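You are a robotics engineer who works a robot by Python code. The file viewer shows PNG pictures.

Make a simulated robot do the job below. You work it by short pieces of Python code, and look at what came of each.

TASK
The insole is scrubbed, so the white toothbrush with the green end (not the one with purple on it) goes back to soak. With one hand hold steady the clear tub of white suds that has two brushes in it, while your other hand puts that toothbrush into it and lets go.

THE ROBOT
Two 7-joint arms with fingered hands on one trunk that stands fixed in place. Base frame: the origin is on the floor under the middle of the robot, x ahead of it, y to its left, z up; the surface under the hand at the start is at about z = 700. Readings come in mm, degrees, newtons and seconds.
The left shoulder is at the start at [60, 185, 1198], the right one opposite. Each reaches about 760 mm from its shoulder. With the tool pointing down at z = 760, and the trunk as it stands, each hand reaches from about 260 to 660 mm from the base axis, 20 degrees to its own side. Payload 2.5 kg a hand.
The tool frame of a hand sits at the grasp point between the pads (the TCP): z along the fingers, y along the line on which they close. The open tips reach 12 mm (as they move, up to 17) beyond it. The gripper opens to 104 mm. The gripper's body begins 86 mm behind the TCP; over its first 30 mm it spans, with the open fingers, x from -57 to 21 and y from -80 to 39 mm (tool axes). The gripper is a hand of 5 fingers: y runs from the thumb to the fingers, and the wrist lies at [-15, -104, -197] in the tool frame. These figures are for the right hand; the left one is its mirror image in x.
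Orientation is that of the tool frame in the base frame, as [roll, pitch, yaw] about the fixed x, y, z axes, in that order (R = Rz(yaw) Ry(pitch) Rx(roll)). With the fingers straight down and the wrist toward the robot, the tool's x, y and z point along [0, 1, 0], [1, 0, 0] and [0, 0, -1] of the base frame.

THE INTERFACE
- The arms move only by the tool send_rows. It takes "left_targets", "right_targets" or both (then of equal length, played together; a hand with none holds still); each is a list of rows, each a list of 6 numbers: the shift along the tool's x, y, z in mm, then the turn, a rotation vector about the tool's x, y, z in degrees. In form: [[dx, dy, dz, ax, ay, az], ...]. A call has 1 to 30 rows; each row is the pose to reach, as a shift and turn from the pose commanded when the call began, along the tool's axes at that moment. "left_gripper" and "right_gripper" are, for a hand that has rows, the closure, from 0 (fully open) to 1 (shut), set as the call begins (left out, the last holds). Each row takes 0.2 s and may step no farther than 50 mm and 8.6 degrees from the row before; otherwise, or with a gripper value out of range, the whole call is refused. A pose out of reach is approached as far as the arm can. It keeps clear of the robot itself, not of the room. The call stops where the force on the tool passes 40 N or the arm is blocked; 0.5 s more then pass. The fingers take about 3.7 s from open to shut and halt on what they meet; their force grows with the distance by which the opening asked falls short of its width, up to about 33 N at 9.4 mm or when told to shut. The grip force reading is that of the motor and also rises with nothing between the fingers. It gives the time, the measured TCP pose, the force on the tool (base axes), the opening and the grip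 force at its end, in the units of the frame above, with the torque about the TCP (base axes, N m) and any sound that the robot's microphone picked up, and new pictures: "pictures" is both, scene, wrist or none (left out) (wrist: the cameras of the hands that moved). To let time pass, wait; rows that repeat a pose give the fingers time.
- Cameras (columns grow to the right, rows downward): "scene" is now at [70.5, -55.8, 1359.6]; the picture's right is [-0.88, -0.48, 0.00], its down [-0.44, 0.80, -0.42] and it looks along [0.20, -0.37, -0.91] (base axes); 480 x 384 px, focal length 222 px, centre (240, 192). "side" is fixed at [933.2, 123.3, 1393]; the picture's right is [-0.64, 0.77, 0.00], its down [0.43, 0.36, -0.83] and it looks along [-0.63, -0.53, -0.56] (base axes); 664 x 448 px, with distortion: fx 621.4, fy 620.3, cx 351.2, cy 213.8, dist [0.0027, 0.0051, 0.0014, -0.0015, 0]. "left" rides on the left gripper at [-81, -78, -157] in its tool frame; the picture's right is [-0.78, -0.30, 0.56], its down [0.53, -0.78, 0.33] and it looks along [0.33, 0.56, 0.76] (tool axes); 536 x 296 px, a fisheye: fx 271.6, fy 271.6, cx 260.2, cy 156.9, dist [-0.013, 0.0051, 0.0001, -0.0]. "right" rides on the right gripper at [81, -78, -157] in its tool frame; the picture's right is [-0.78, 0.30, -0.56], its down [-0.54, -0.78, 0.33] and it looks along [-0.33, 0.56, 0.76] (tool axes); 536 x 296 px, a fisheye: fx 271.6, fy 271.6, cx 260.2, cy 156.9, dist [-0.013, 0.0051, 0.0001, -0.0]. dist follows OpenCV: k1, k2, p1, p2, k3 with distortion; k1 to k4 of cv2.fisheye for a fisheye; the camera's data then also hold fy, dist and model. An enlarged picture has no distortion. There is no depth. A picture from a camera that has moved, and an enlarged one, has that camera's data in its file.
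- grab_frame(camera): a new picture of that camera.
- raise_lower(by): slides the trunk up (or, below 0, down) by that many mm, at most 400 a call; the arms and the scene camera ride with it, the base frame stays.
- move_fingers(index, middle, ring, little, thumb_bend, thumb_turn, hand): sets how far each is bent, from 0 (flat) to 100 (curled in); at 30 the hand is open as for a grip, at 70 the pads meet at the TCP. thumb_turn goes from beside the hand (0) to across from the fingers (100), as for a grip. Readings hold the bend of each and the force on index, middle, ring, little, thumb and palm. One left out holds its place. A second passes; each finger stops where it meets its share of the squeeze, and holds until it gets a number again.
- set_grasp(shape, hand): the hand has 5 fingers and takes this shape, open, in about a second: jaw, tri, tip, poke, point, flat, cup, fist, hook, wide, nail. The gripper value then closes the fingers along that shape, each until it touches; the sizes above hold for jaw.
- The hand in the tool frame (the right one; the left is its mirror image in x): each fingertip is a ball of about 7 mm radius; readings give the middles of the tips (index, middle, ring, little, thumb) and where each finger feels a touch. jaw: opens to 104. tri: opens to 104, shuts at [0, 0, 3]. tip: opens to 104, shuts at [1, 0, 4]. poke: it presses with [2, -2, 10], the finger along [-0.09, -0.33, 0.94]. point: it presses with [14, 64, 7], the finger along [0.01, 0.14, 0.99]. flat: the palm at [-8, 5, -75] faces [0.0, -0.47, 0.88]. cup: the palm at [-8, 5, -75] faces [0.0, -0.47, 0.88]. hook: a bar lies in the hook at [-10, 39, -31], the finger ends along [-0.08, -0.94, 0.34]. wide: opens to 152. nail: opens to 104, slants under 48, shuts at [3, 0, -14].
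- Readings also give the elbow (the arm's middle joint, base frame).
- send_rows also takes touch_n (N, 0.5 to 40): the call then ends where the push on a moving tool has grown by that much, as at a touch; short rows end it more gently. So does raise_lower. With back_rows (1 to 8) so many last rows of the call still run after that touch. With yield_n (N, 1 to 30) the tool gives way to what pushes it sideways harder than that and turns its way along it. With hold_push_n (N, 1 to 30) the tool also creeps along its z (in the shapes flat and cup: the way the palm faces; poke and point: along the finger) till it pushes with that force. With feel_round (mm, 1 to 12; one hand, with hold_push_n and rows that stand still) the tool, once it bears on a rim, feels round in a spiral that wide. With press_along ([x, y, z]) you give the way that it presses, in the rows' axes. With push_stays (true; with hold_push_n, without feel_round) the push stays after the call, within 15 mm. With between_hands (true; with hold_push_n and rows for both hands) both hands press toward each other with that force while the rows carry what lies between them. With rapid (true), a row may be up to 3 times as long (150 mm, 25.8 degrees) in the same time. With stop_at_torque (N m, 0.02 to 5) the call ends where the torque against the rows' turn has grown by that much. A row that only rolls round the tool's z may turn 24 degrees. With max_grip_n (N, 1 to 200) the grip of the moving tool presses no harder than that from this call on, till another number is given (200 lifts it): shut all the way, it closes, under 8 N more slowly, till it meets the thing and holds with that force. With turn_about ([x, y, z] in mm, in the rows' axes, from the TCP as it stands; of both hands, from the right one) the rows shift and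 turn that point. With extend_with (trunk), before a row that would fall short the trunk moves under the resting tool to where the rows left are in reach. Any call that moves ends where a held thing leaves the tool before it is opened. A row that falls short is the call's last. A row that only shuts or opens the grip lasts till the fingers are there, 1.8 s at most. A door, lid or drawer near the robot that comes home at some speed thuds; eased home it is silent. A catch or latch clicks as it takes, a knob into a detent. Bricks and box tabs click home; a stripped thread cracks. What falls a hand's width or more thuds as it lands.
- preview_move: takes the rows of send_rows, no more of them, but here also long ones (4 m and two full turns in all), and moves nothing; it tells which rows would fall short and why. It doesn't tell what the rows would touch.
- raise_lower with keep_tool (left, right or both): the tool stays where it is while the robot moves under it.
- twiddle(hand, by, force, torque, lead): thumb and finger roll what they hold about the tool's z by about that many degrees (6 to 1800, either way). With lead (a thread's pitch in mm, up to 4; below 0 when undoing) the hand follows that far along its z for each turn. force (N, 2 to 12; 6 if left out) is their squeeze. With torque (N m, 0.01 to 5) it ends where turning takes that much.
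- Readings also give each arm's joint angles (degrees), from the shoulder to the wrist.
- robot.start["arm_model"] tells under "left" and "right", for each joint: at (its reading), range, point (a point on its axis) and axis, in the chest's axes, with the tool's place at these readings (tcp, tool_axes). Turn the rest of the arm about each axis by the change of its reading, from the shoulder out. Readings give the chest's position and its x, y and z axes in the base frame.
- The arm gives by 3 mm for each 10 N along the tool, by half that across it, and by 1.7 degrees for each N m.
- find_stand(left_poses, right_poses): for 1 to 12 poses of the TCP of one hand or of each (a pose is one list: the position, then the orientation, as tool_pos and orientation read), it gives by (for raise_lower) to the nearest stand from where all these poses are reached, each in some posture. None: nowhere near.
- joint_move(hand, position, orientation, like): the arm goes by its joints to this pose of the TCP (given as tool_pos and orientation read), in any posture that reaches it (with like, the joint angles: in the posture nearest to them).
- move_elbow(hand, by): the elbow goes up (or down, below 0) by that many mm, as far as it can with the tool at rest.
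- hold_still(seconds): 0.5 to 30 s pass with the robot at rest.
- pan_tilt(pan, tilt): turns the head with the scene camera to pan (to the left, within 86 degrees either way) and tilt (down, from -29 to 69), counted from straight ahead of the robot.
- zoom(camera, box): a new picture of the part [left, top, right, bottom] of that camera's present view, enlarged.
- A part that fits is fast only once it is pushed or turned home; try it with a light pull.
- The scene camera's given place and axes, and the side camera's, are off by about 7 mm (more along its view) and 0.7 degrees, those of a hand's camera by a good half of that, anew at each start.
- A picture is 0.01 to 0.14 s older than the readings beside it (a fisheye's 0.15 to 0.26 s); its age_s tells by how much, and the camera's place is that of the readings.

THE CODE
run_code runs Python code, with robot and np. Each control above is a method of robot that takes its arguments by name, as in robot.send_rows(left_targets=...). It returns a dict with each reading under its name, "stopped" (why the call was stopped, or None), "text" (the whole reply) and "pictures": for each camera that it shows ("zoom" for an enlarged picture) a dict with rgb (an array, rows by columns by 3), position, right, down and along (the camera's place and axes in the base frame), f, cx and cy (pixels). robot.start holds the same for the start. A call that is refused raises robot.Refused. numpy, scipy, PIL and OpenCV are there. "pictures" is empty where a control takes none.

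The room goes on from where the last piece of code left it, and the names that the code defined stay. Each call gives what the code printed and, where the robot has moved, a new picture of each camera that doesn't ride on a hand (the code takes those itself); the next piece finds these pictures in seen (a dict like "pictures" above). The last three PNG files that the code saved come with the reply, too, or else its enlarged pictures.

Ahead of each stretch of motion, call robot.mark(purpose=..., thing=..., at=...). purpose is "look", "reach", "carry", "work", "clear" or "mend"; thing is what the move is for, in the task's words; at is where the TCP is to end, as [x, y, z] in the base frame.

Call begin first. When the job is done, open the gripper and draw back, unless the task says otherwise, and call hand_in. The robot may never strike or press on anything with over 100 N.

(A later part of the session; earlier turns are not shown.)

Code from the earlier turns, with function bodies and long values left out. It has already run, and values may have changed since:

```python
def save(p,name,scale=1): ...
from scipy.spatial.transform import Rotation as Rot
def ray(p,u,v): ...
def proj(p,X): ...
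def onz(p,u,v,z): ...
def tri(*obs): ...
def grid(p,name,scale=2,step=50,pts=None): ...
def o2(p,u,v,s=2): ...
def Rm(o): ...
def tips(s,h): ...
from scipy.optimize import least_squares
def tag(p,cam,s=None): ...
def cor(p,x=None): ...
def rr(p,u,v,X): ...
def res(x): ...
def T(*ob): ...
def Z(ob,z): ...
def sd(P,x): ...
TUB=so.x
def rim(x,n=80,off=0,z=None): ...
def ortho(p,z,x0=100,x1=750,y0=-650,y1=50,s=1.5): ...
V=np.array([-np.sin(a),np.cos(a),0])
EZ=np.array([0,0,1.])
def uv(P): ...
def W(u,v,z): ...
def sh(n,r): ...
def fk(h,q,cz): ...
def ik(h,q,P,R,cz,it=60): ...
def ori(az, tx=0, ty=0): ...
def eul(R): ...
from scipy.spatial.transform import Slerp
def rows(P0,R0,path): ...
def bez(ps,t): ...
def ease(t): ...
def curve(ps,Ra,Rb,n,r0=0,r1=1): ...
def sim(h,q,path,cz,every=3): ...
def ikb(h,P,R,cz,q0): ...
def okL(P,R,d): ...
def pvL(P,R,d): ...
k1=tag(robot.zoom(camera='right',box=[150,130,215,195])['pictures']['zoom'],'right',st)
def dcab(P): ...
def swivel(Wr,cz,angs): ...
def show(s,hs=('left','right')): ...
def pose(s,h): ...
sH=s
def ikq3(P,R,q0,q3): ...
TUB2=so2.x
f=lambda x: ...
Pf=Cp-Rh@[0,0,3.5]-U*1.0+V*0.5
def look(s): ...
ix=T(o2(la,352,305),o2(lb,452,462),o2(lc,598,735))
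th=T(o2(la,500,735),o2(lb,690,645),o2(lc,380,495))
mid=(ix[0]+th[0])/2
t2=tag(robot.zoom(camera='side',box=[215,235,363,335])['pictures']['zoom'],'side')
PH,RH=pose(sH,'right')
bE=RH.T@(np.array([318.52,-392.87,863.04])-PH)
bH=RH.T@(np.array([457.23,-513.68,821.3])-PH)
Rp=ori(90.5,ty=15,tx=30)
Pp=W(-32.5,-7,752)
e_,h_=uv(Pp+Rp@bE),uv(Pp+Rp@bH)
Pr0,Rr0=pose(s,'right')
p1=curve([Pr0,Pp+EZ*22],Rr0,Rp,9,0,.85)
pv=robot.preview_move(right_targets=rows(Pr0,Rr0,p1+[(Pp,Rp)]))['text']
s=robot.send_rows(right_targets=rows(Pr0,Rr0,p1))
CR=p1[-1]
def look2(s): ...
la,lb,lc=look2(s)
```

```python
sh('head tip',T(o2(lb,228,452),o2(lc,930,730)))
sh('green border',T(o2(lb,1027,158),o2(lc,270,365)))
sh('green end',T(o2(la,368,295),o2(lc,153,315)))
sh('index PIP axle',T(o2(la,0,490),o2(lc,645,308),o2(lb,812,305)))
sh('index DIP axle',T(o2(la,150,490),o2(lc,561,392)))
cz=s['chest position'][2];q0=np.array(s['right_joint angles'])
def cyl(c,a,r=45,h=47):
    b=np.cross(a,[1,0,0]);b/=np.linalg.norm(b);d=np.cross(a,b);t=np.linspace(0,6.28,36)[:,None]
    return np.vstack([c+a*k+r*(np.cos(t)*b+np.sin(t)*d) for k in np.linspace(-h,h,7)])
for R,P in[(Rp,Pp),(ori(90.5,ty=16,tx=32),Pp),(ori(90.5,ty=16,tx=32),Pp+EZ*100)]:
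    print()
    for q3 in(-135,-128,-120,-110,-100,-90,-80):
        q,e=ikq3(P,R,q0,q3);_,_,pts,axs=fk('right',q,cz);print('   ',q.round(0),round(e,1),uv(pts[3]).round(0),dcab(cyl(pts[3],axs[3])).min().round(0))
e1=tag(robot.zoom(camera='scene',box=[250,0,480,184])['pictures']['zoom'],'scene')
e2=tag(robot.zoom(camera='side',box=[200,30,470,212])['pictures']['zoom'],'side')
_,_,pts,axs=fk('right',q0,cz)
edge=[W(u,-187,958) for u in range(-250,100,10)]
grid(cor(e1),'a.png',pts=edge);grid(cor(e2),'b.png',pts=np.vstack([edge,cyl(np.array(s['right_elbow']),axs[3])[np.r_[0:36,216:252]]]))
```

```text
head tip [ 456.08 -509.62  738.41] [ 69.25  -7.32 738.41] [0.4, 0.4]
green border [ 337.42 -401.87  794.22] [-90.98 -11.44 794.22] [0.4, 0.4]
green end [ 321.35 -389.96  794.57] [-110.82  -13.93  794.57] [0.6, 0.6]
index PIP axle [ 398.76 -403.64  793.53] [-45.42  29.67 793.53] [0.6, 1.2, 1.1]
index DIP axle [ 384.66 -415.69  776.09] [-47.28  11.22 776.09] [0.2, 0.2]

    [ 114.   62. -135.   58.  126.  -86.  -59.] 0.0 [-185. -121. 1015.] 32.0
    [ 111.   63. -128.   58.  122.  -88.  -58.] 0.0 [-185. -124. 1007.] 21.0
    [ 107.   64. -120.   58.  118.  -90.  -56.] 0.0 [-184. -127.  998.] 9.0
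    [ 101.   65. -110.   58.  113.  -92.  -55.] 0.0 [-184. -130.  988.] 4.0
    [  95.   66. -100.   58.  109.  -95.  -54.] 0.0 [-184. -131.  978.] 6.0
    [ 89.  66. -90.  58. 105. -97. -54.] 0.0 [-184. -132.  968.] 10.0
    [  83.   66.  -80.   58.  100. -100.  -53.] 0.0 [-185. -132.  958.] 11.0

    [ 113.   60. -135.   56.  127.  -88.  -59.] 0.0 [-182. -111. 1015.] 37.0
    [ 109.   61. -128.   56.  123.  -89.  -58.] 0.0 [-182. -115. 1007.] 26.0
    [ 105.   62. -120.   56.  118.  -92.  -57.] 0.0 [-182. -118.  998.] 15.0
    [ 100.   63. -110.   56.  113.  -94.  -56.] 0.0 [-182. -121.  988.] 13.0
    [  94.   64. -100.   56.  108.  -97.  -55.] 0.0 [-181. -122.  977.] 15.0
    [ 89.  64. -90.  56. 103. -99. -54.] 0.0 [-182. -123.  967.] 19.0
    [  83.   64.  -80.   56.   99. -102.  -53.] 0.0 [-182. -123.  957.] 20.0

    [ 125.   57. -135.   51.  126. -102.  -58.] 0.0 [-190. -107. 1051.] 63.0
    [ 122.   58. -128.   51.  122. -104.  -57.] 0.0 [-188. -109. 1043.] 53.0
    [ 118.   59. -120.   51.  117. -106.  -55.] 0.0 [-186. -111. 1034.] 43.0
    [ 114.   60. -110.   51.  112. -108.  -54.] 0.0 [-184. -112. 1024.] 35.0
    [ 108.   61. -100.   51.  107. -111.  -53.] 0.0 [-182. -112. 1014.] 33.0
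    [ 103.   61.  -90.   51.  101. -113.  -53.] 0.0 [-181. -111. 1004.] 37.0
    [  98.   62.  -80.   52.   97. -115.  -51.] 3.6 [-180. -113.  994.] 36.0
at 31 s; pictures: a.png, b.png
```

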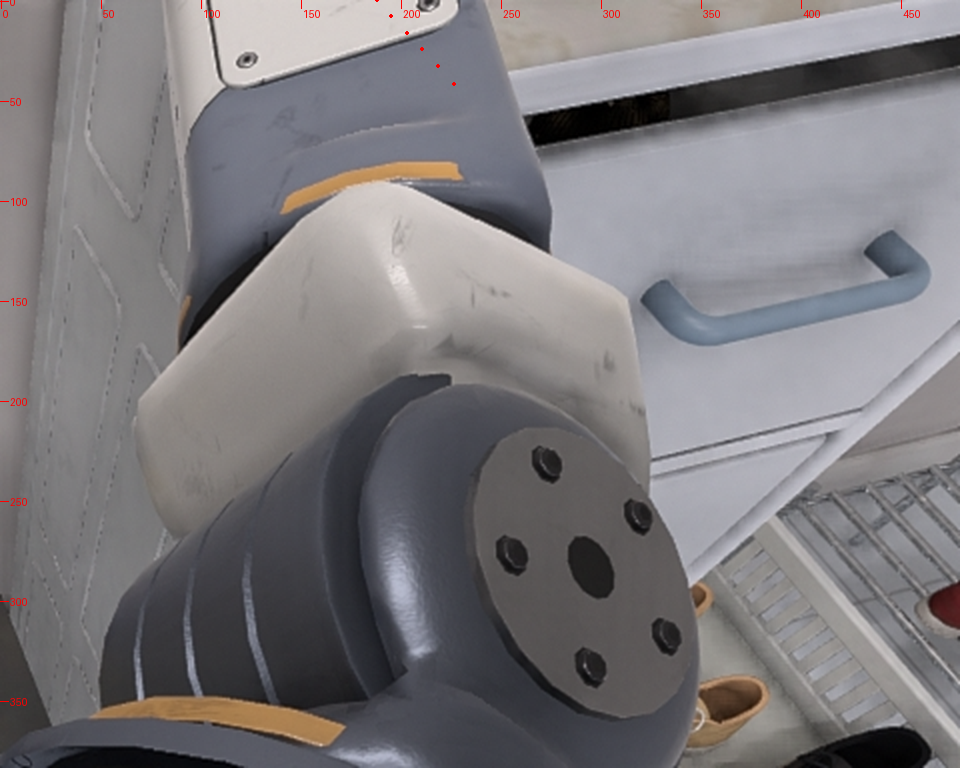

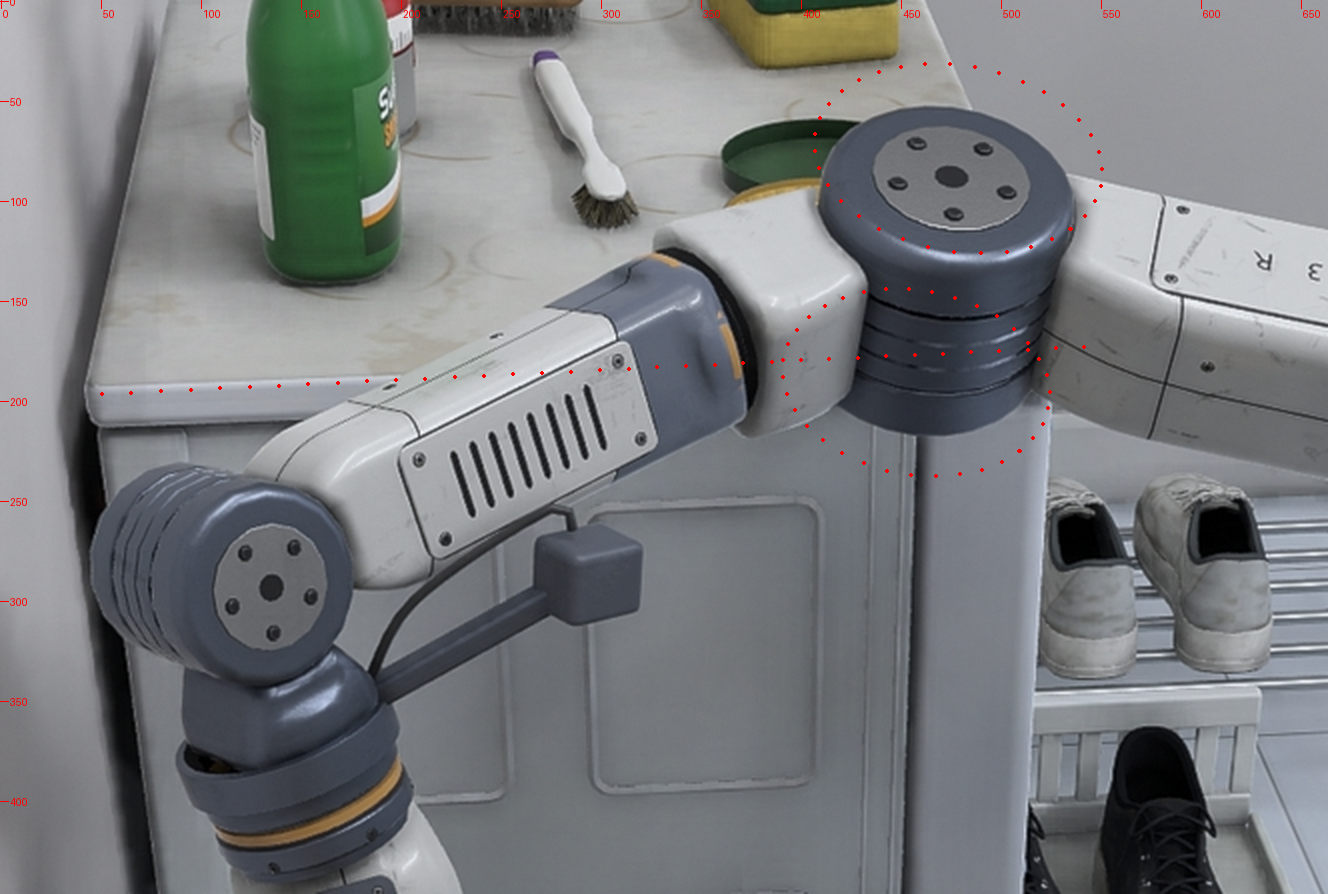

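```python
Rp2=ori(90.5,ty=15.5,tx=32);sl=Slerp([0,1],Rot.from_matrix([Rp,Rp2]))
p2=[(Pp+EZ*z-V*min(1,(i+1)/3)*0.7,sl(min(1,(i+1)/3)).as_matrix()) for i,z in enumerate((17.5,13,8.5,5,2.5,1,0))]
s=robot.send_rows(right_targets=rows(*CR,p2),touch_n=1.5);show(s)
la,lb,lc=look2(s)
```

```text
t 33.1 stopped stopped in row 7 (right hand): the force on the tool changed by as much as was asked; the commanded pose now lies on the row's line, as far along as the tool got chest [-0.1, 0.2, 970.8]
left pos [385.7, -363.7, 751.9] uv [-82.46  49.52 751.9 ] ori [147.1, 0.1, 19.2] F [0.4, 0.2, -0.7] T [0.06, 0.05, 0.02] w 1.6 g 4.5 ff [4.5, 0.0, 0.0, 0.0, 4.7, 0.0]
  q [66.5, -18.5, -88.2, 65.5, 33.2, -23.0, 35.1] elbow [-460.35  304.71  875.8 ] dcab 535.0
  tips [[-1.0, 8.2, 4.0], [8.4, -2.0, -54.8], [24.9, -6.2, -63.3], [37.0, -6.9, -69.1], [-0.7, -8.9, 3.0]]
right pos [381.6, -438.4, 754.5] uv [-33.8   -7.31 754.5 ] ori [-148.1, -15.7, 136.6] F [-0.3, 0.7, -0.2] T [0.0, -0.01, 0.01] w 4.6 g 8.0 ff [5.1, 4.7, 0.0, 0.0, 9.4, 0.0]
  q [107.7, 62.2, -123.7, 56.1, 119.9, -90.5, -56.8] elbow [-181.08 -121.55 1003.8 ] dcab 80.0
  tips [[9.2, 8.2, 5.4], [-9.2, 9.5, 3.5], [-24.5, -4.1, -64.5], [-37.1, -4.7, -71.7], [-0.6, -12.2, 3.4]]
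   left_touch [[-3.7, 6.1, -1.7], None, None, None, [2.1, -5.0, 6.0]]
   right_touch [[8.1, 3.4, 4.8], [-9.5, 3.9, 4.0], None, None, [-0.8, -8.8, 3.7]]
   right joints allow a turn about the tool's z of [170.0, -20.0]
   stopped in row 7 (right hand) the force on the tool changed by as much as was asked; the commanded pose now lies on the row's line, as far along as the tool got
at 33 s; pictures: scene, side, a.png, b.png, c.png
```

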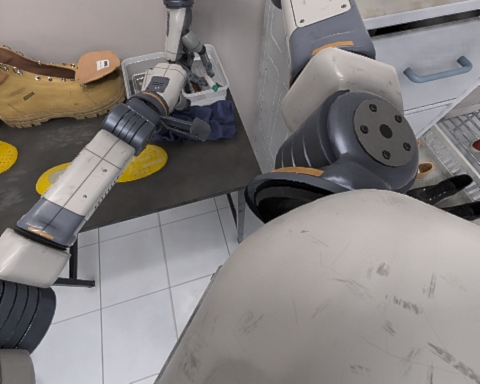

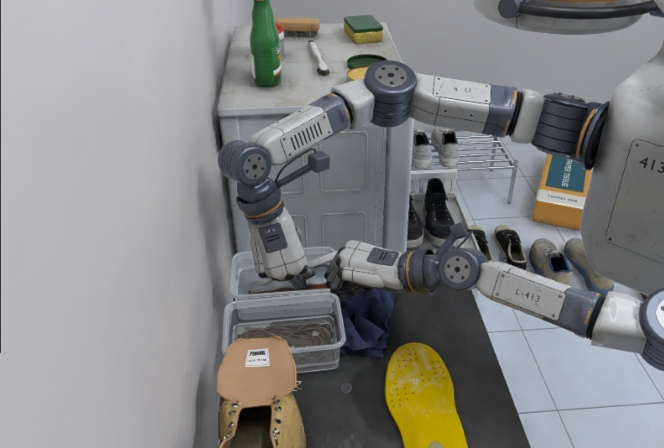

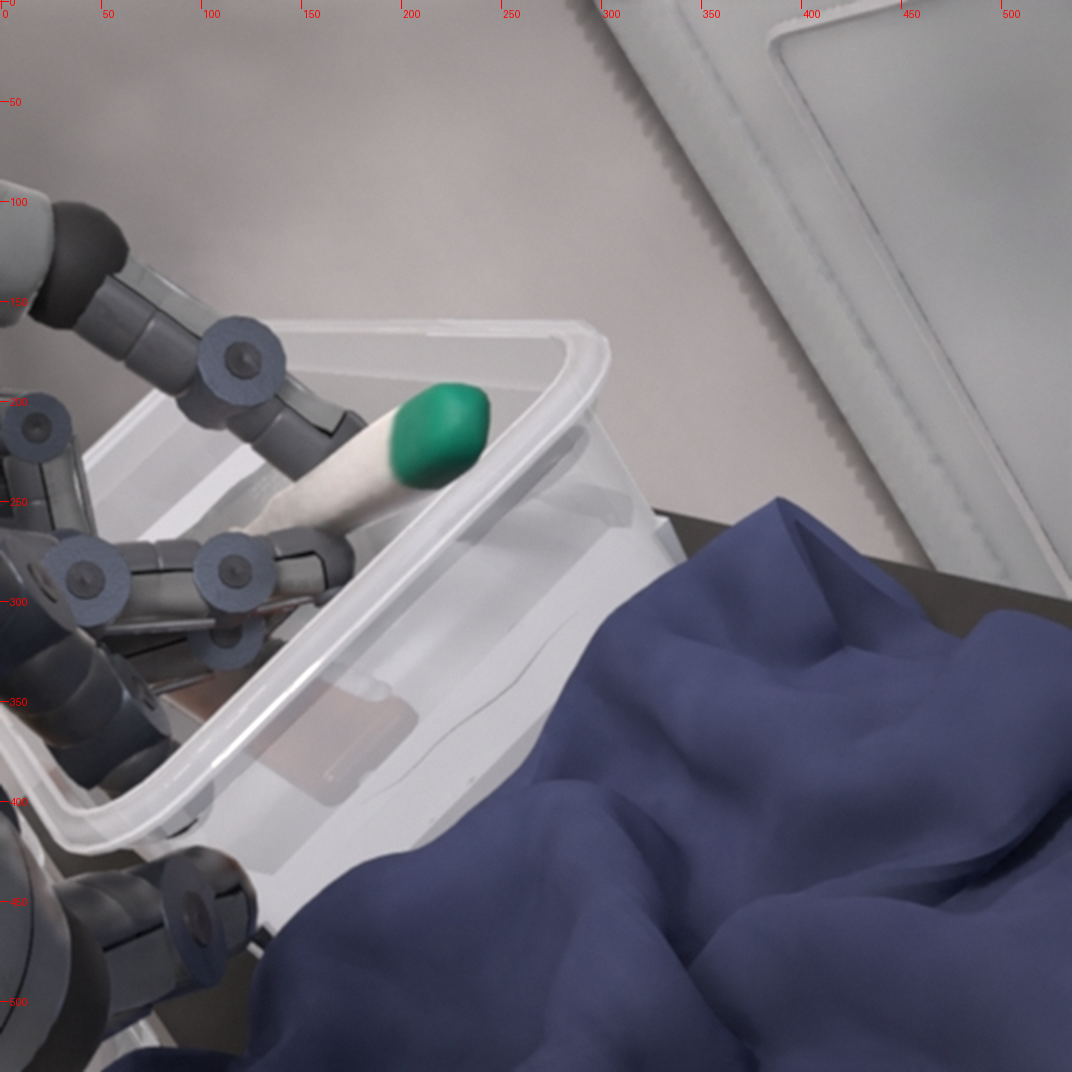

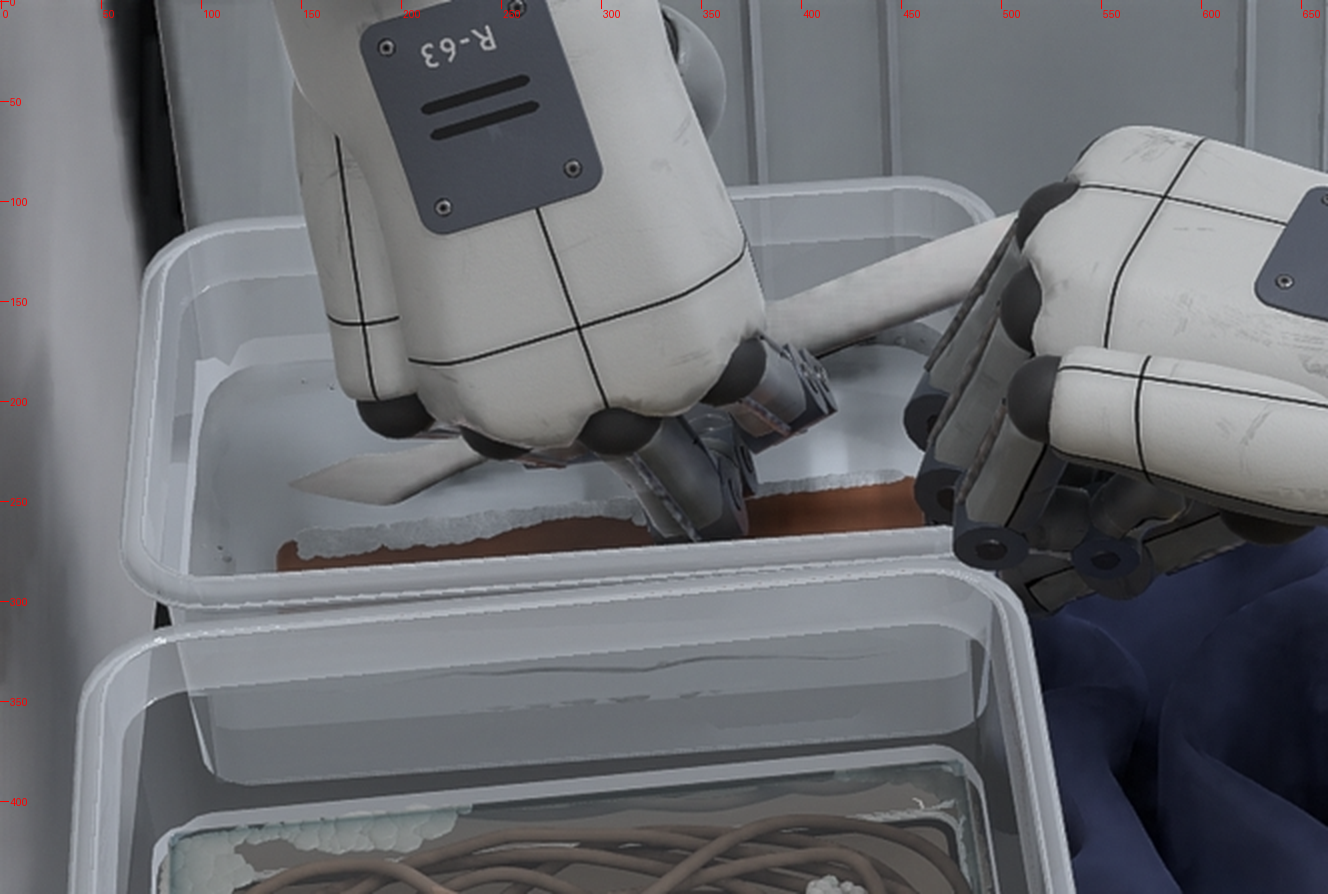

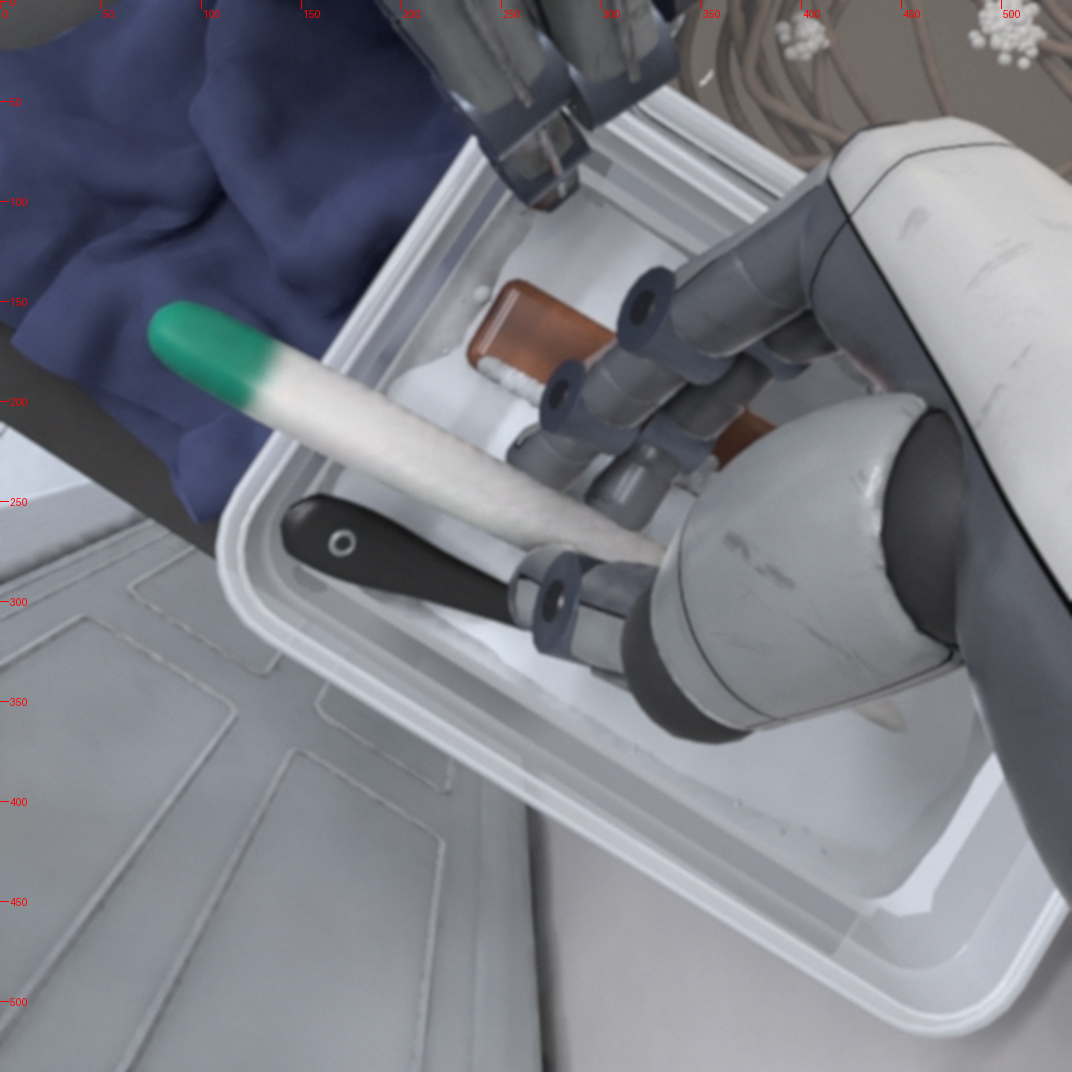

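```python
Pr0,Rr0=pose(s,'right')
Pup=W(-45,0,870)
robot.mark(purpose='clear',thing='white toothbrush with the green end',at=[float(x) for x in Pup.round(0)])
s=robot.send_rows(right_targets=[[0]*6],right_gripper=0.78);show(s);print(uv(tips(s,'right')))
la,lb,lc=look2(s)
```

```text
t 34.4 stopped None chest [-0.3, 0.2, 970.8]
left pos [386.7, -364.5, 750.2] uv [-81.18  49.63 750.2 ] ori [147.1, 0.0, 19.3] F [2.5, 2.4, -0.1] T [0.05, 0.08, 0.03] w 1.6 g 4.2 ff [5.9, 0.0, 0.0, 0.1, 5.3, 0.0]
  q [66.5, -18.4, -88.2, 65.5, 33.2, -23.1, 35.1] elbow [-462.22  303.34  873.8 ] dcab 534.0
  tips [[-1.9, 8.3, 4.4], [8.4, -2.0, -54.8], [24.9, -6.2, -63.3], [37.0, -6.9, -69.1], [-0.8, -9.5, 3.4]]
right pos [381.3, -440.1, 753.8] uv [-32.85  -8.75 753.8 ] ori [-148.3, -15.9, 136.4] F [-3.1, -3.2, 2.7] T [0.13, -0.11, 0.0] w 24.5 g 0.1 ff [0.0, 5.1, 0.0, 0.0, 0.0, 0.1]
  q [107.8, 62.4, -123.6, 56.0, 119.9, -90.6, -57.0] elbow [-181.08 -121.55 1003.8 ] dcab 80.0
  tips [[8.5, 18.6, 3.6], [-8.1, 19.5, 4.8], [-24.2, -6.9, -58.4], [-37.0, -7.8, -63.2], [0.1, -20.2, 3.2]]
   left_mean force [1.49, 1.01, -0.06]
   left_touch [[-3.6, 7.9, -1.7], None, None, None, [2.2, -4.9, 4.8]]
   right_mean force [-2.07, -1.69, 1.35]
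   right_touch [None, [-9.3, 53.2, -42.6], None, None, None]
   right joints allow a turn about the tool's z of [170.0, -20.0]
[[-44.56   5.16 743.78]
 [-29.01   5.33 737.8 ]
 [  4.99  16.14 798.44]
 [ 18.54  17.93 799.32]
 [-30.74 -27.61 761.42]]
at 34 s; pictures: scene, side, a.png, b.png, c.png
```

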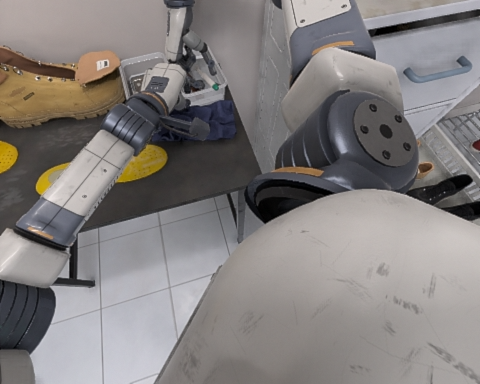

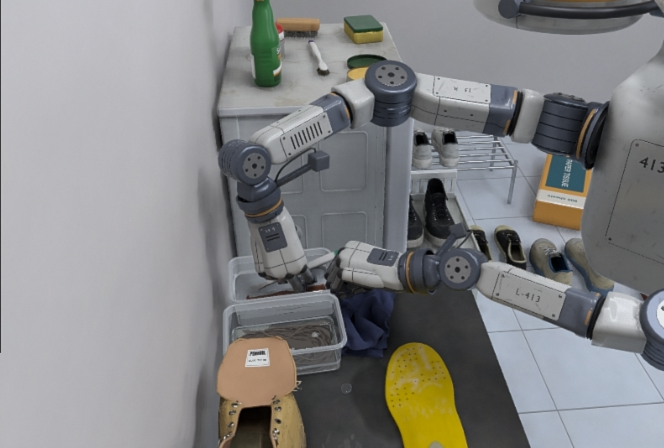

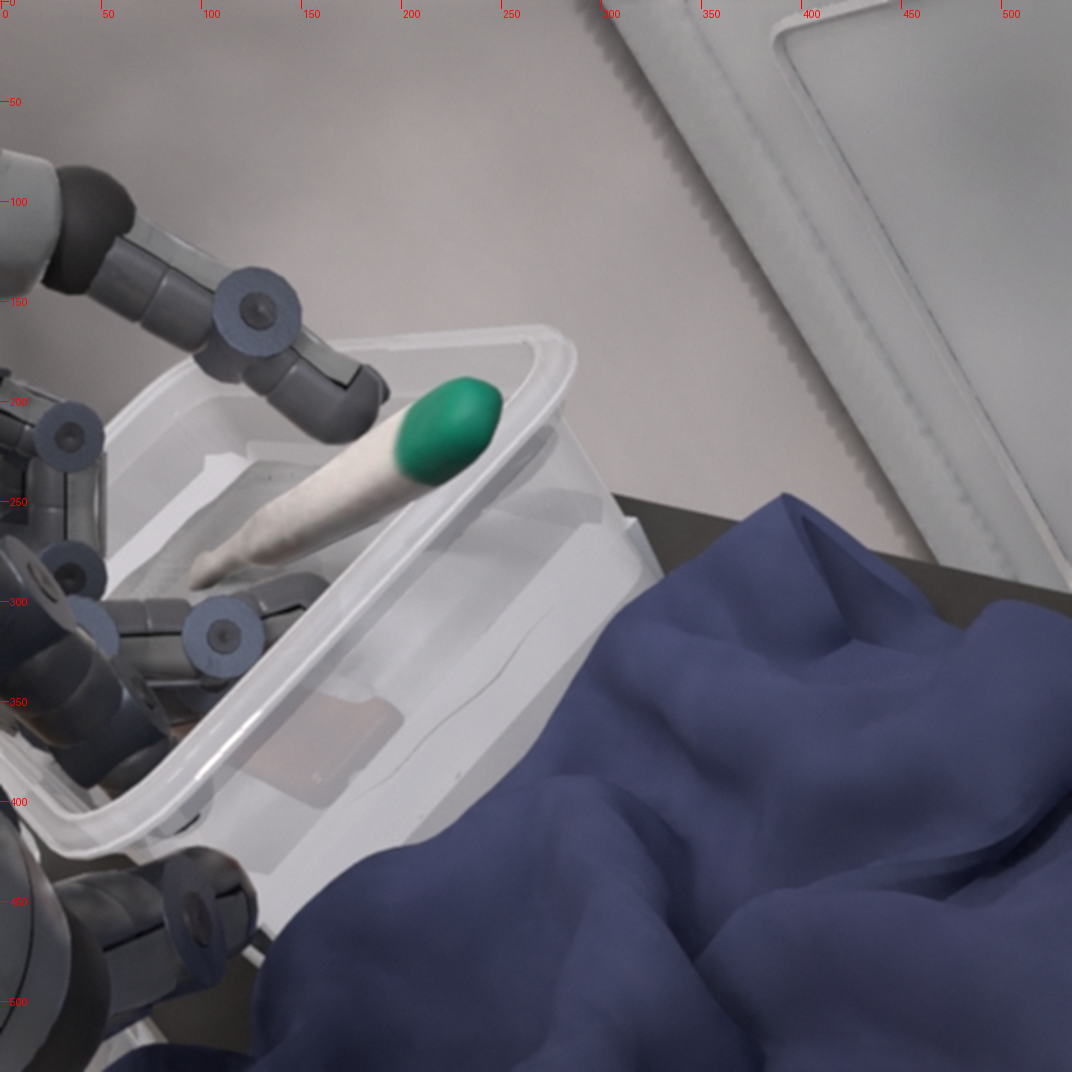

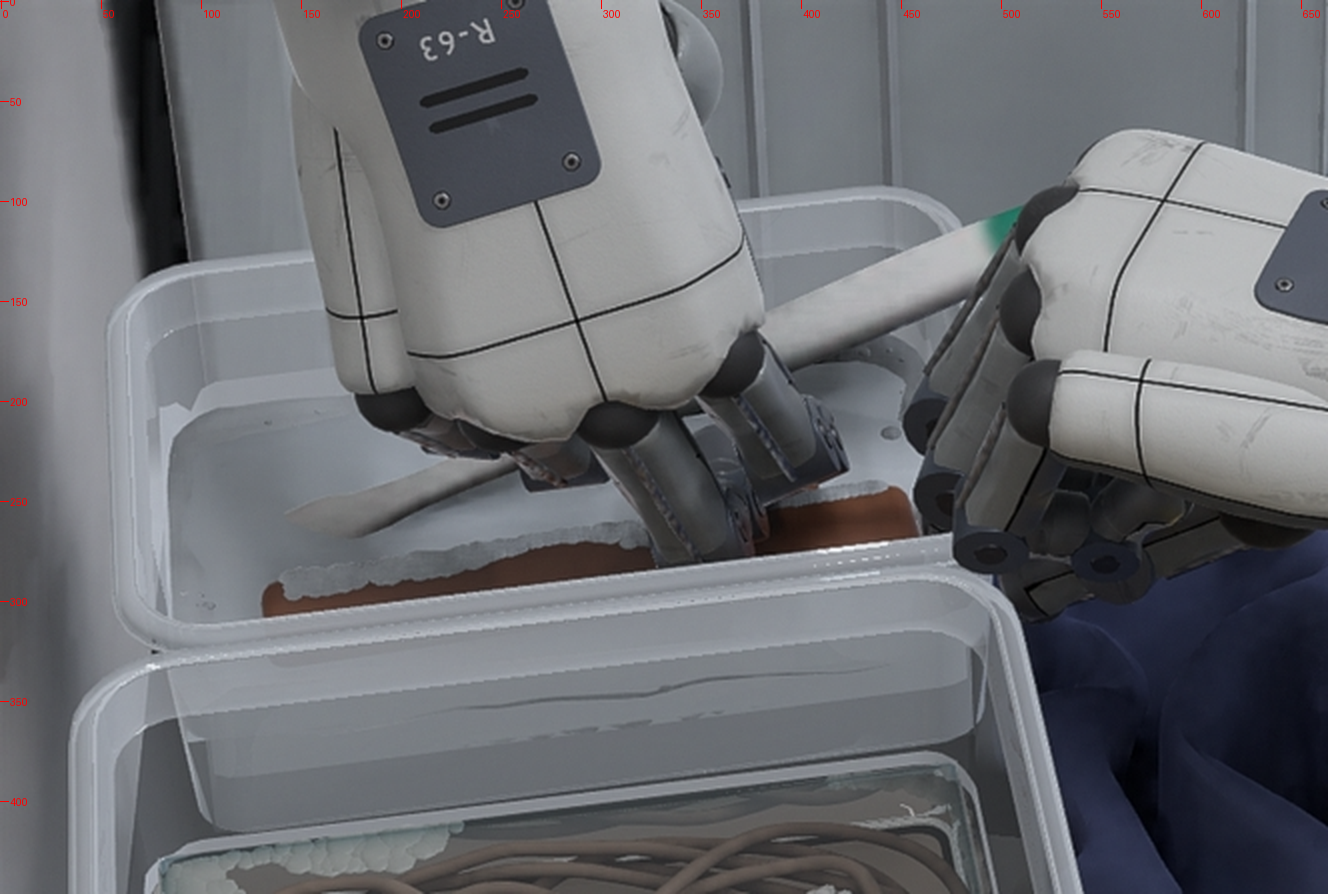

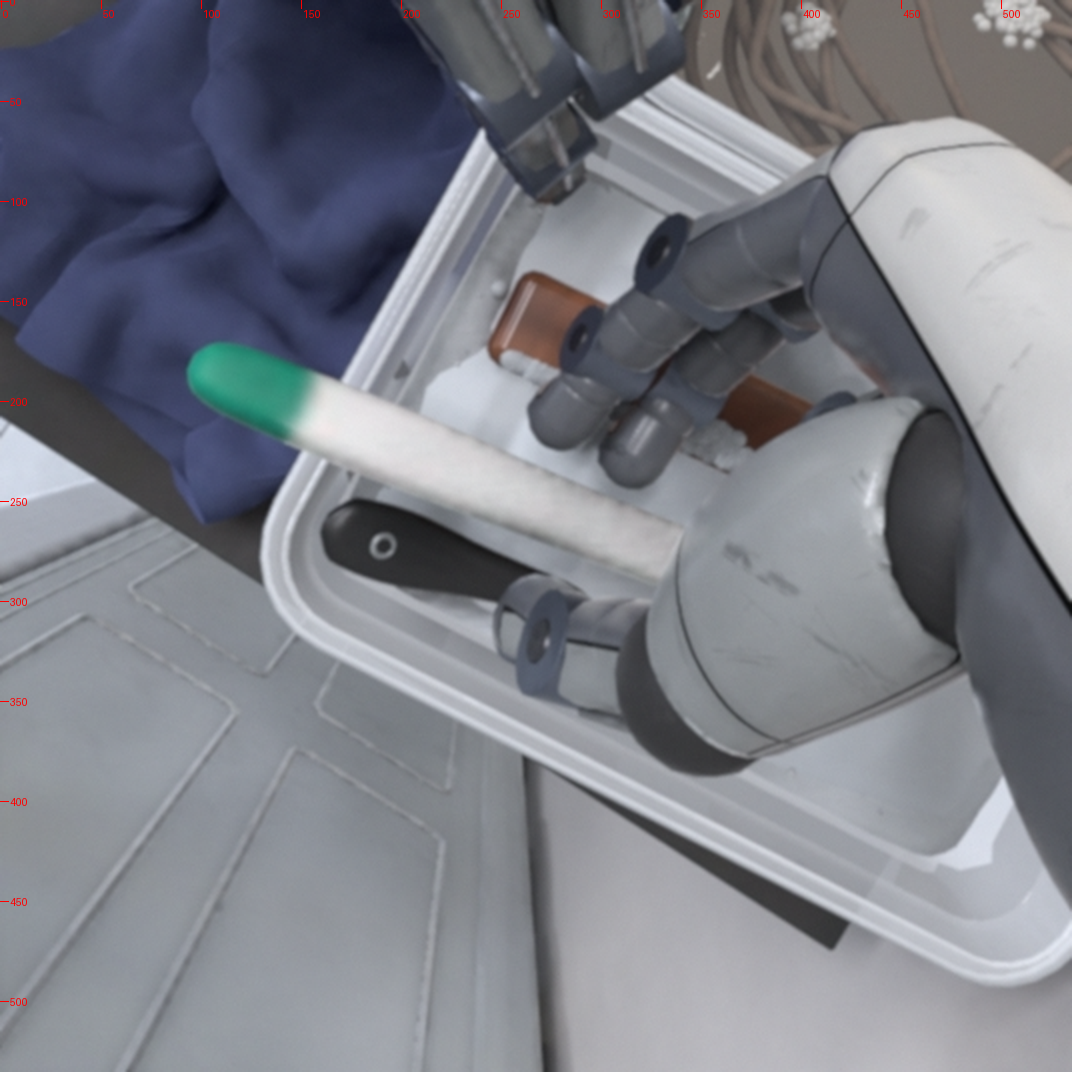

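```python
Pr0,Rr0=pose(s,'right')
Rup=ori(90.5,ty=13,tx=29)
p1=[(Pr0+EZ*z+V*v,Rr0) for z,v in((3,-.8),(8,-1),(15,-.5),(25,0))]
sl=Slerp([0,1],Rot.from_matrix([Rr0,Rup]))
for t in(.14,.31,.5,.69,.85,.95,1): p1.append((bez([Pr0+EZ*25,Pr0+EZ*70,Pup],t),sl(t).as_matrix()))
pv=robot.preview_move(right_targets=rows(Pr0,Rr0,p1))['text'];print(pv)
assert 'every row' in pv
s=robot.send_rows(right_targets=rows(Pr0,Rr0,p1));show(s)
la,lb,lc=look2(s)
t2=tag(robot.zoom(camera='side',box=[215,235,363,335])['pictures']['zoom'],'side');grid(cor(t2),'b.png',pts=np.vstack([rim(TUB),rim(TUB2)]))
```

```text
every row is in reach
right fingertips at the last pose, as now bent (base frame): [[381.0, -405.0, 861.0], [395.0, -416.0, 856.0], [421.0, -432.0, 918.0], [432.0, -440.0, 920.0], [368.0, -439.0, 878.0]]
t 37.0 stopped None chest [-0.1, 0.2, 971.2]
left pos [384.5, -366.6, 750.7] uv [-81.32  46.59 750.7 ] ori [147.1, 0.1, 19.3] F [-0.4, 0.7, 0.8] T [0.05, 0.06, 0.05] w 1.2 g 4.6 ff [5.6, 0.0, 0.1, 0.1, 5.8, 0.0]
  q [66.4, -18.5, -88.2, 65.4, 33.1, -23.0, 35.2] elbow [-462.62  304.34  871.2 ] dcab 535.0
  tips [[-1.9, 8.3, 4.4], [8.4, -2.0, -54.8], [24.9, -6.2, -63.3], [37.0, -6.9, -69.1], [-0.8, -9.5, 3.4]]
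right pos [380.7, -425.7, 870.5] uv [-43.23   1.25 870.5 ] ori [-151.0, -12.7, 137.2] F [-0.1, 0.6, -0.1] T [0.0, -0.03, -0.05] w 23.4 g 0.1 ff [0.0, 0.0, 0.1, 0.0, 0.1, 0.0]
  q [125.1, 63.6, -120.0, 60.9, 116.4, -103.8, -49.2] elbow [-193.42 -135.7  1041.6 ] dcab 98.0
  tips [[8.5, 18.6, 3.6], [-9.2, 18.4, 4.3], [-25.5, -6.6, -55.0], [-37.2, -8.0, -62.4], [0.1, -20.2, 3.2]]
   left_touch [[-4.1, 6.8, -2.2], None, None, None, [2.9, -5.3, 5.0]]
   right joints allow a turn about the tool's z of [140.0, -20.0]
at 37 s; pictures: scene, side, a.png, c.png, b.png
```

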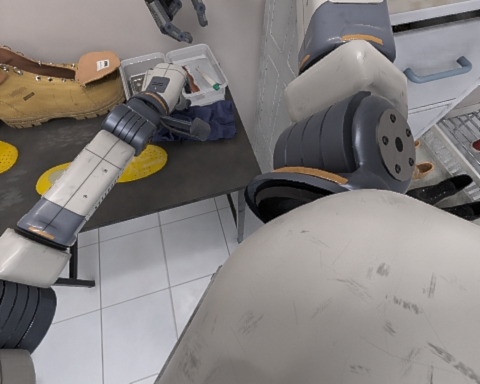

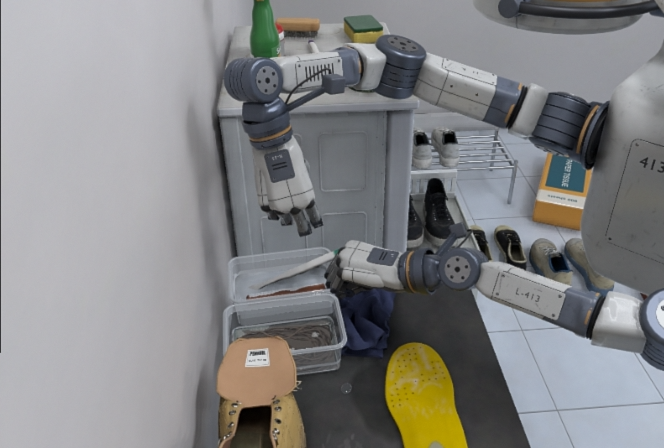

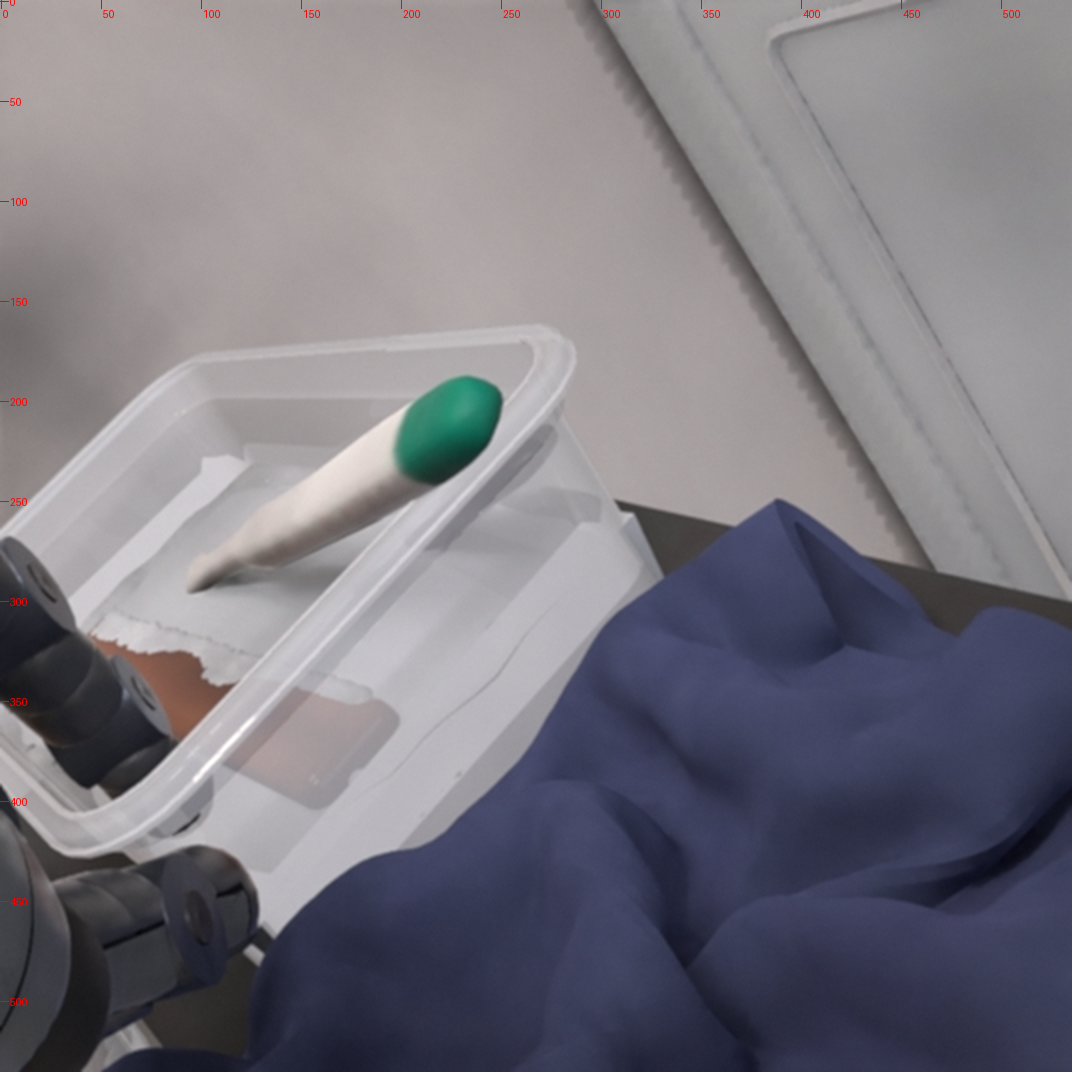

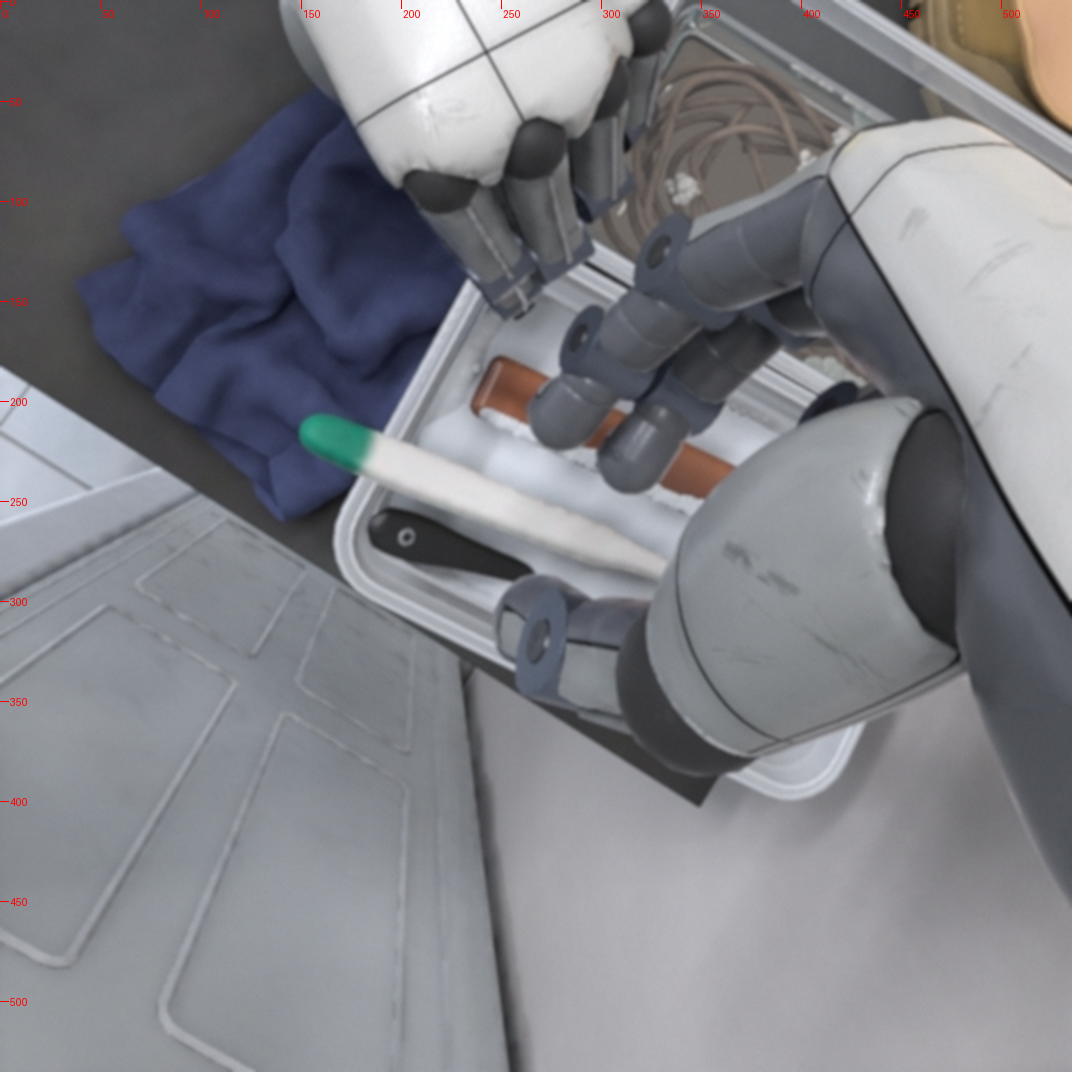

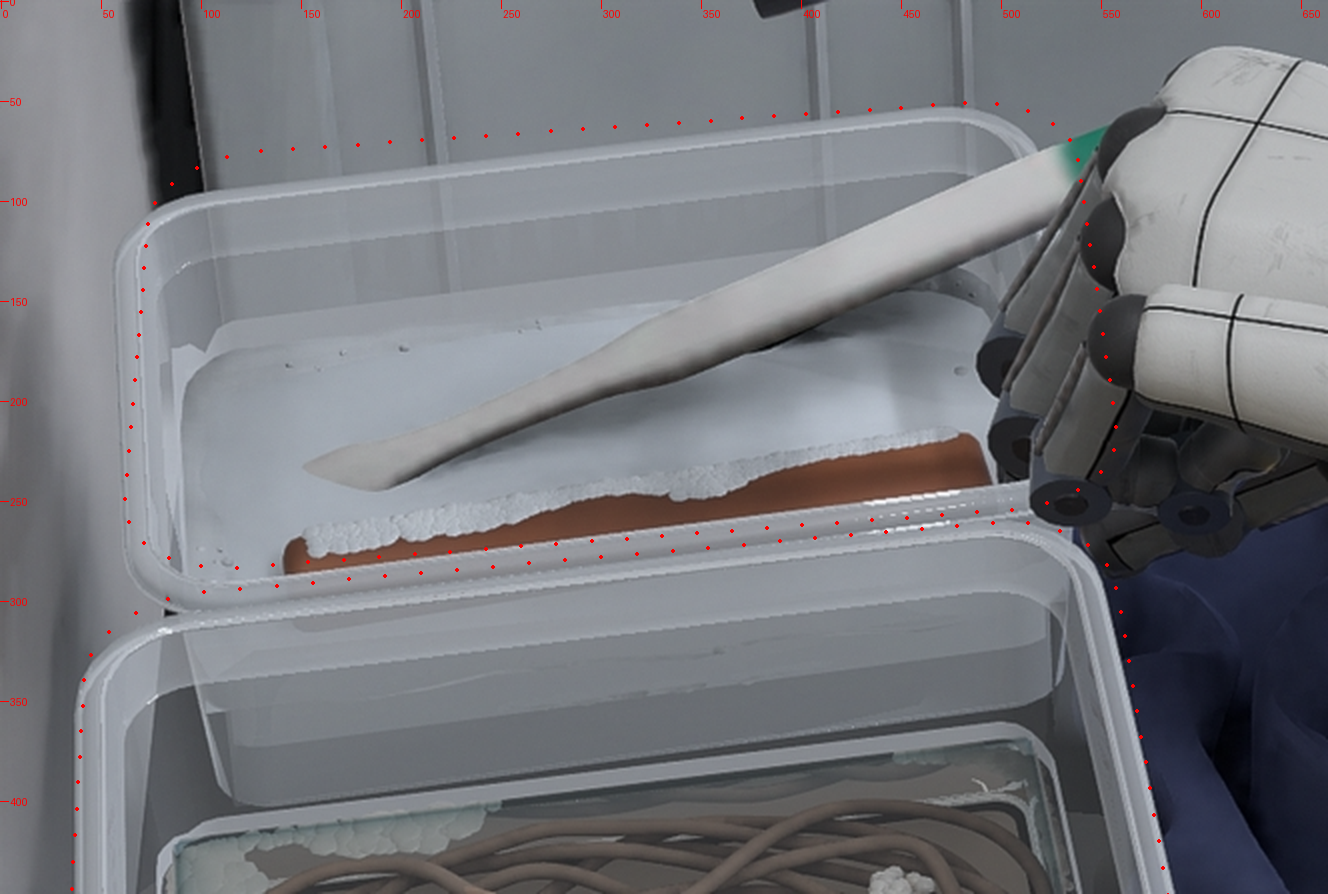

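```python
E4=[o2(t2,*q) for q in[(600,147),(300,181),(950,107),(1015,127),(116,260),(160,204),(120,430),(127,550),(170,605)]]
f=lambda x:[sd(Z(e,TUB[6]),np.r_[x,TUB[3:]]) for e in E4]
r=least_squares(f,TUB[:3]);print('tub shift',r.x-TUB[:3],np.linalg.norm((r.x-TUB[:3])[:2]),r.fun);TUBn=np.r_[r.x,TUB[3:]]
E5=[o2(t2,*q) for q in[(76,720),(75,850),(150,620),(1090,560),(1135,740)]]
r=least_squares(lambda x:[sd(Z(e,TUB2[6]),np.r_[x,TUB2[3:]]) for e in E5],TUB2[:3]);print('tub2 shift',r.x-TUB2[:3],r.fun)
sh('green border',T(o2(t2,1062,160),o2(lc,368,450)))
sh('green end',T(o2(la,478,400),o2(lc,301,428)))
print(uv(Z(o2(t2,305,467),723)))
n2=tag(robot.zoom(camera='scene',box=[155,35,245,112])['pictures']['zoom'],'scene');grid(cor(n2),'a.png',pts=rim(TUBn))
```

```text
tub shift [6.26 2.36 4.47] 6.689277840908395 [-0.23 -0.01  0.2  -0.51 -0.44  1.   -0.21 -0.63  0.62]
tub2 shift [2.54 2.2  0.85] [ 0.   -0.63  0.   -0.01 -0.62]
green border [ 337.81 -412.33  771.27] [-83.47 -18.73 771.27] [1.3, 1.3]
green end [ 321.67 -401.14  771.23] [-102.87  -21.79  771.23] [1.5, 1.5]
[ 59.8   -4.83 723.  ]
at 37 s; pictures: a.png
```

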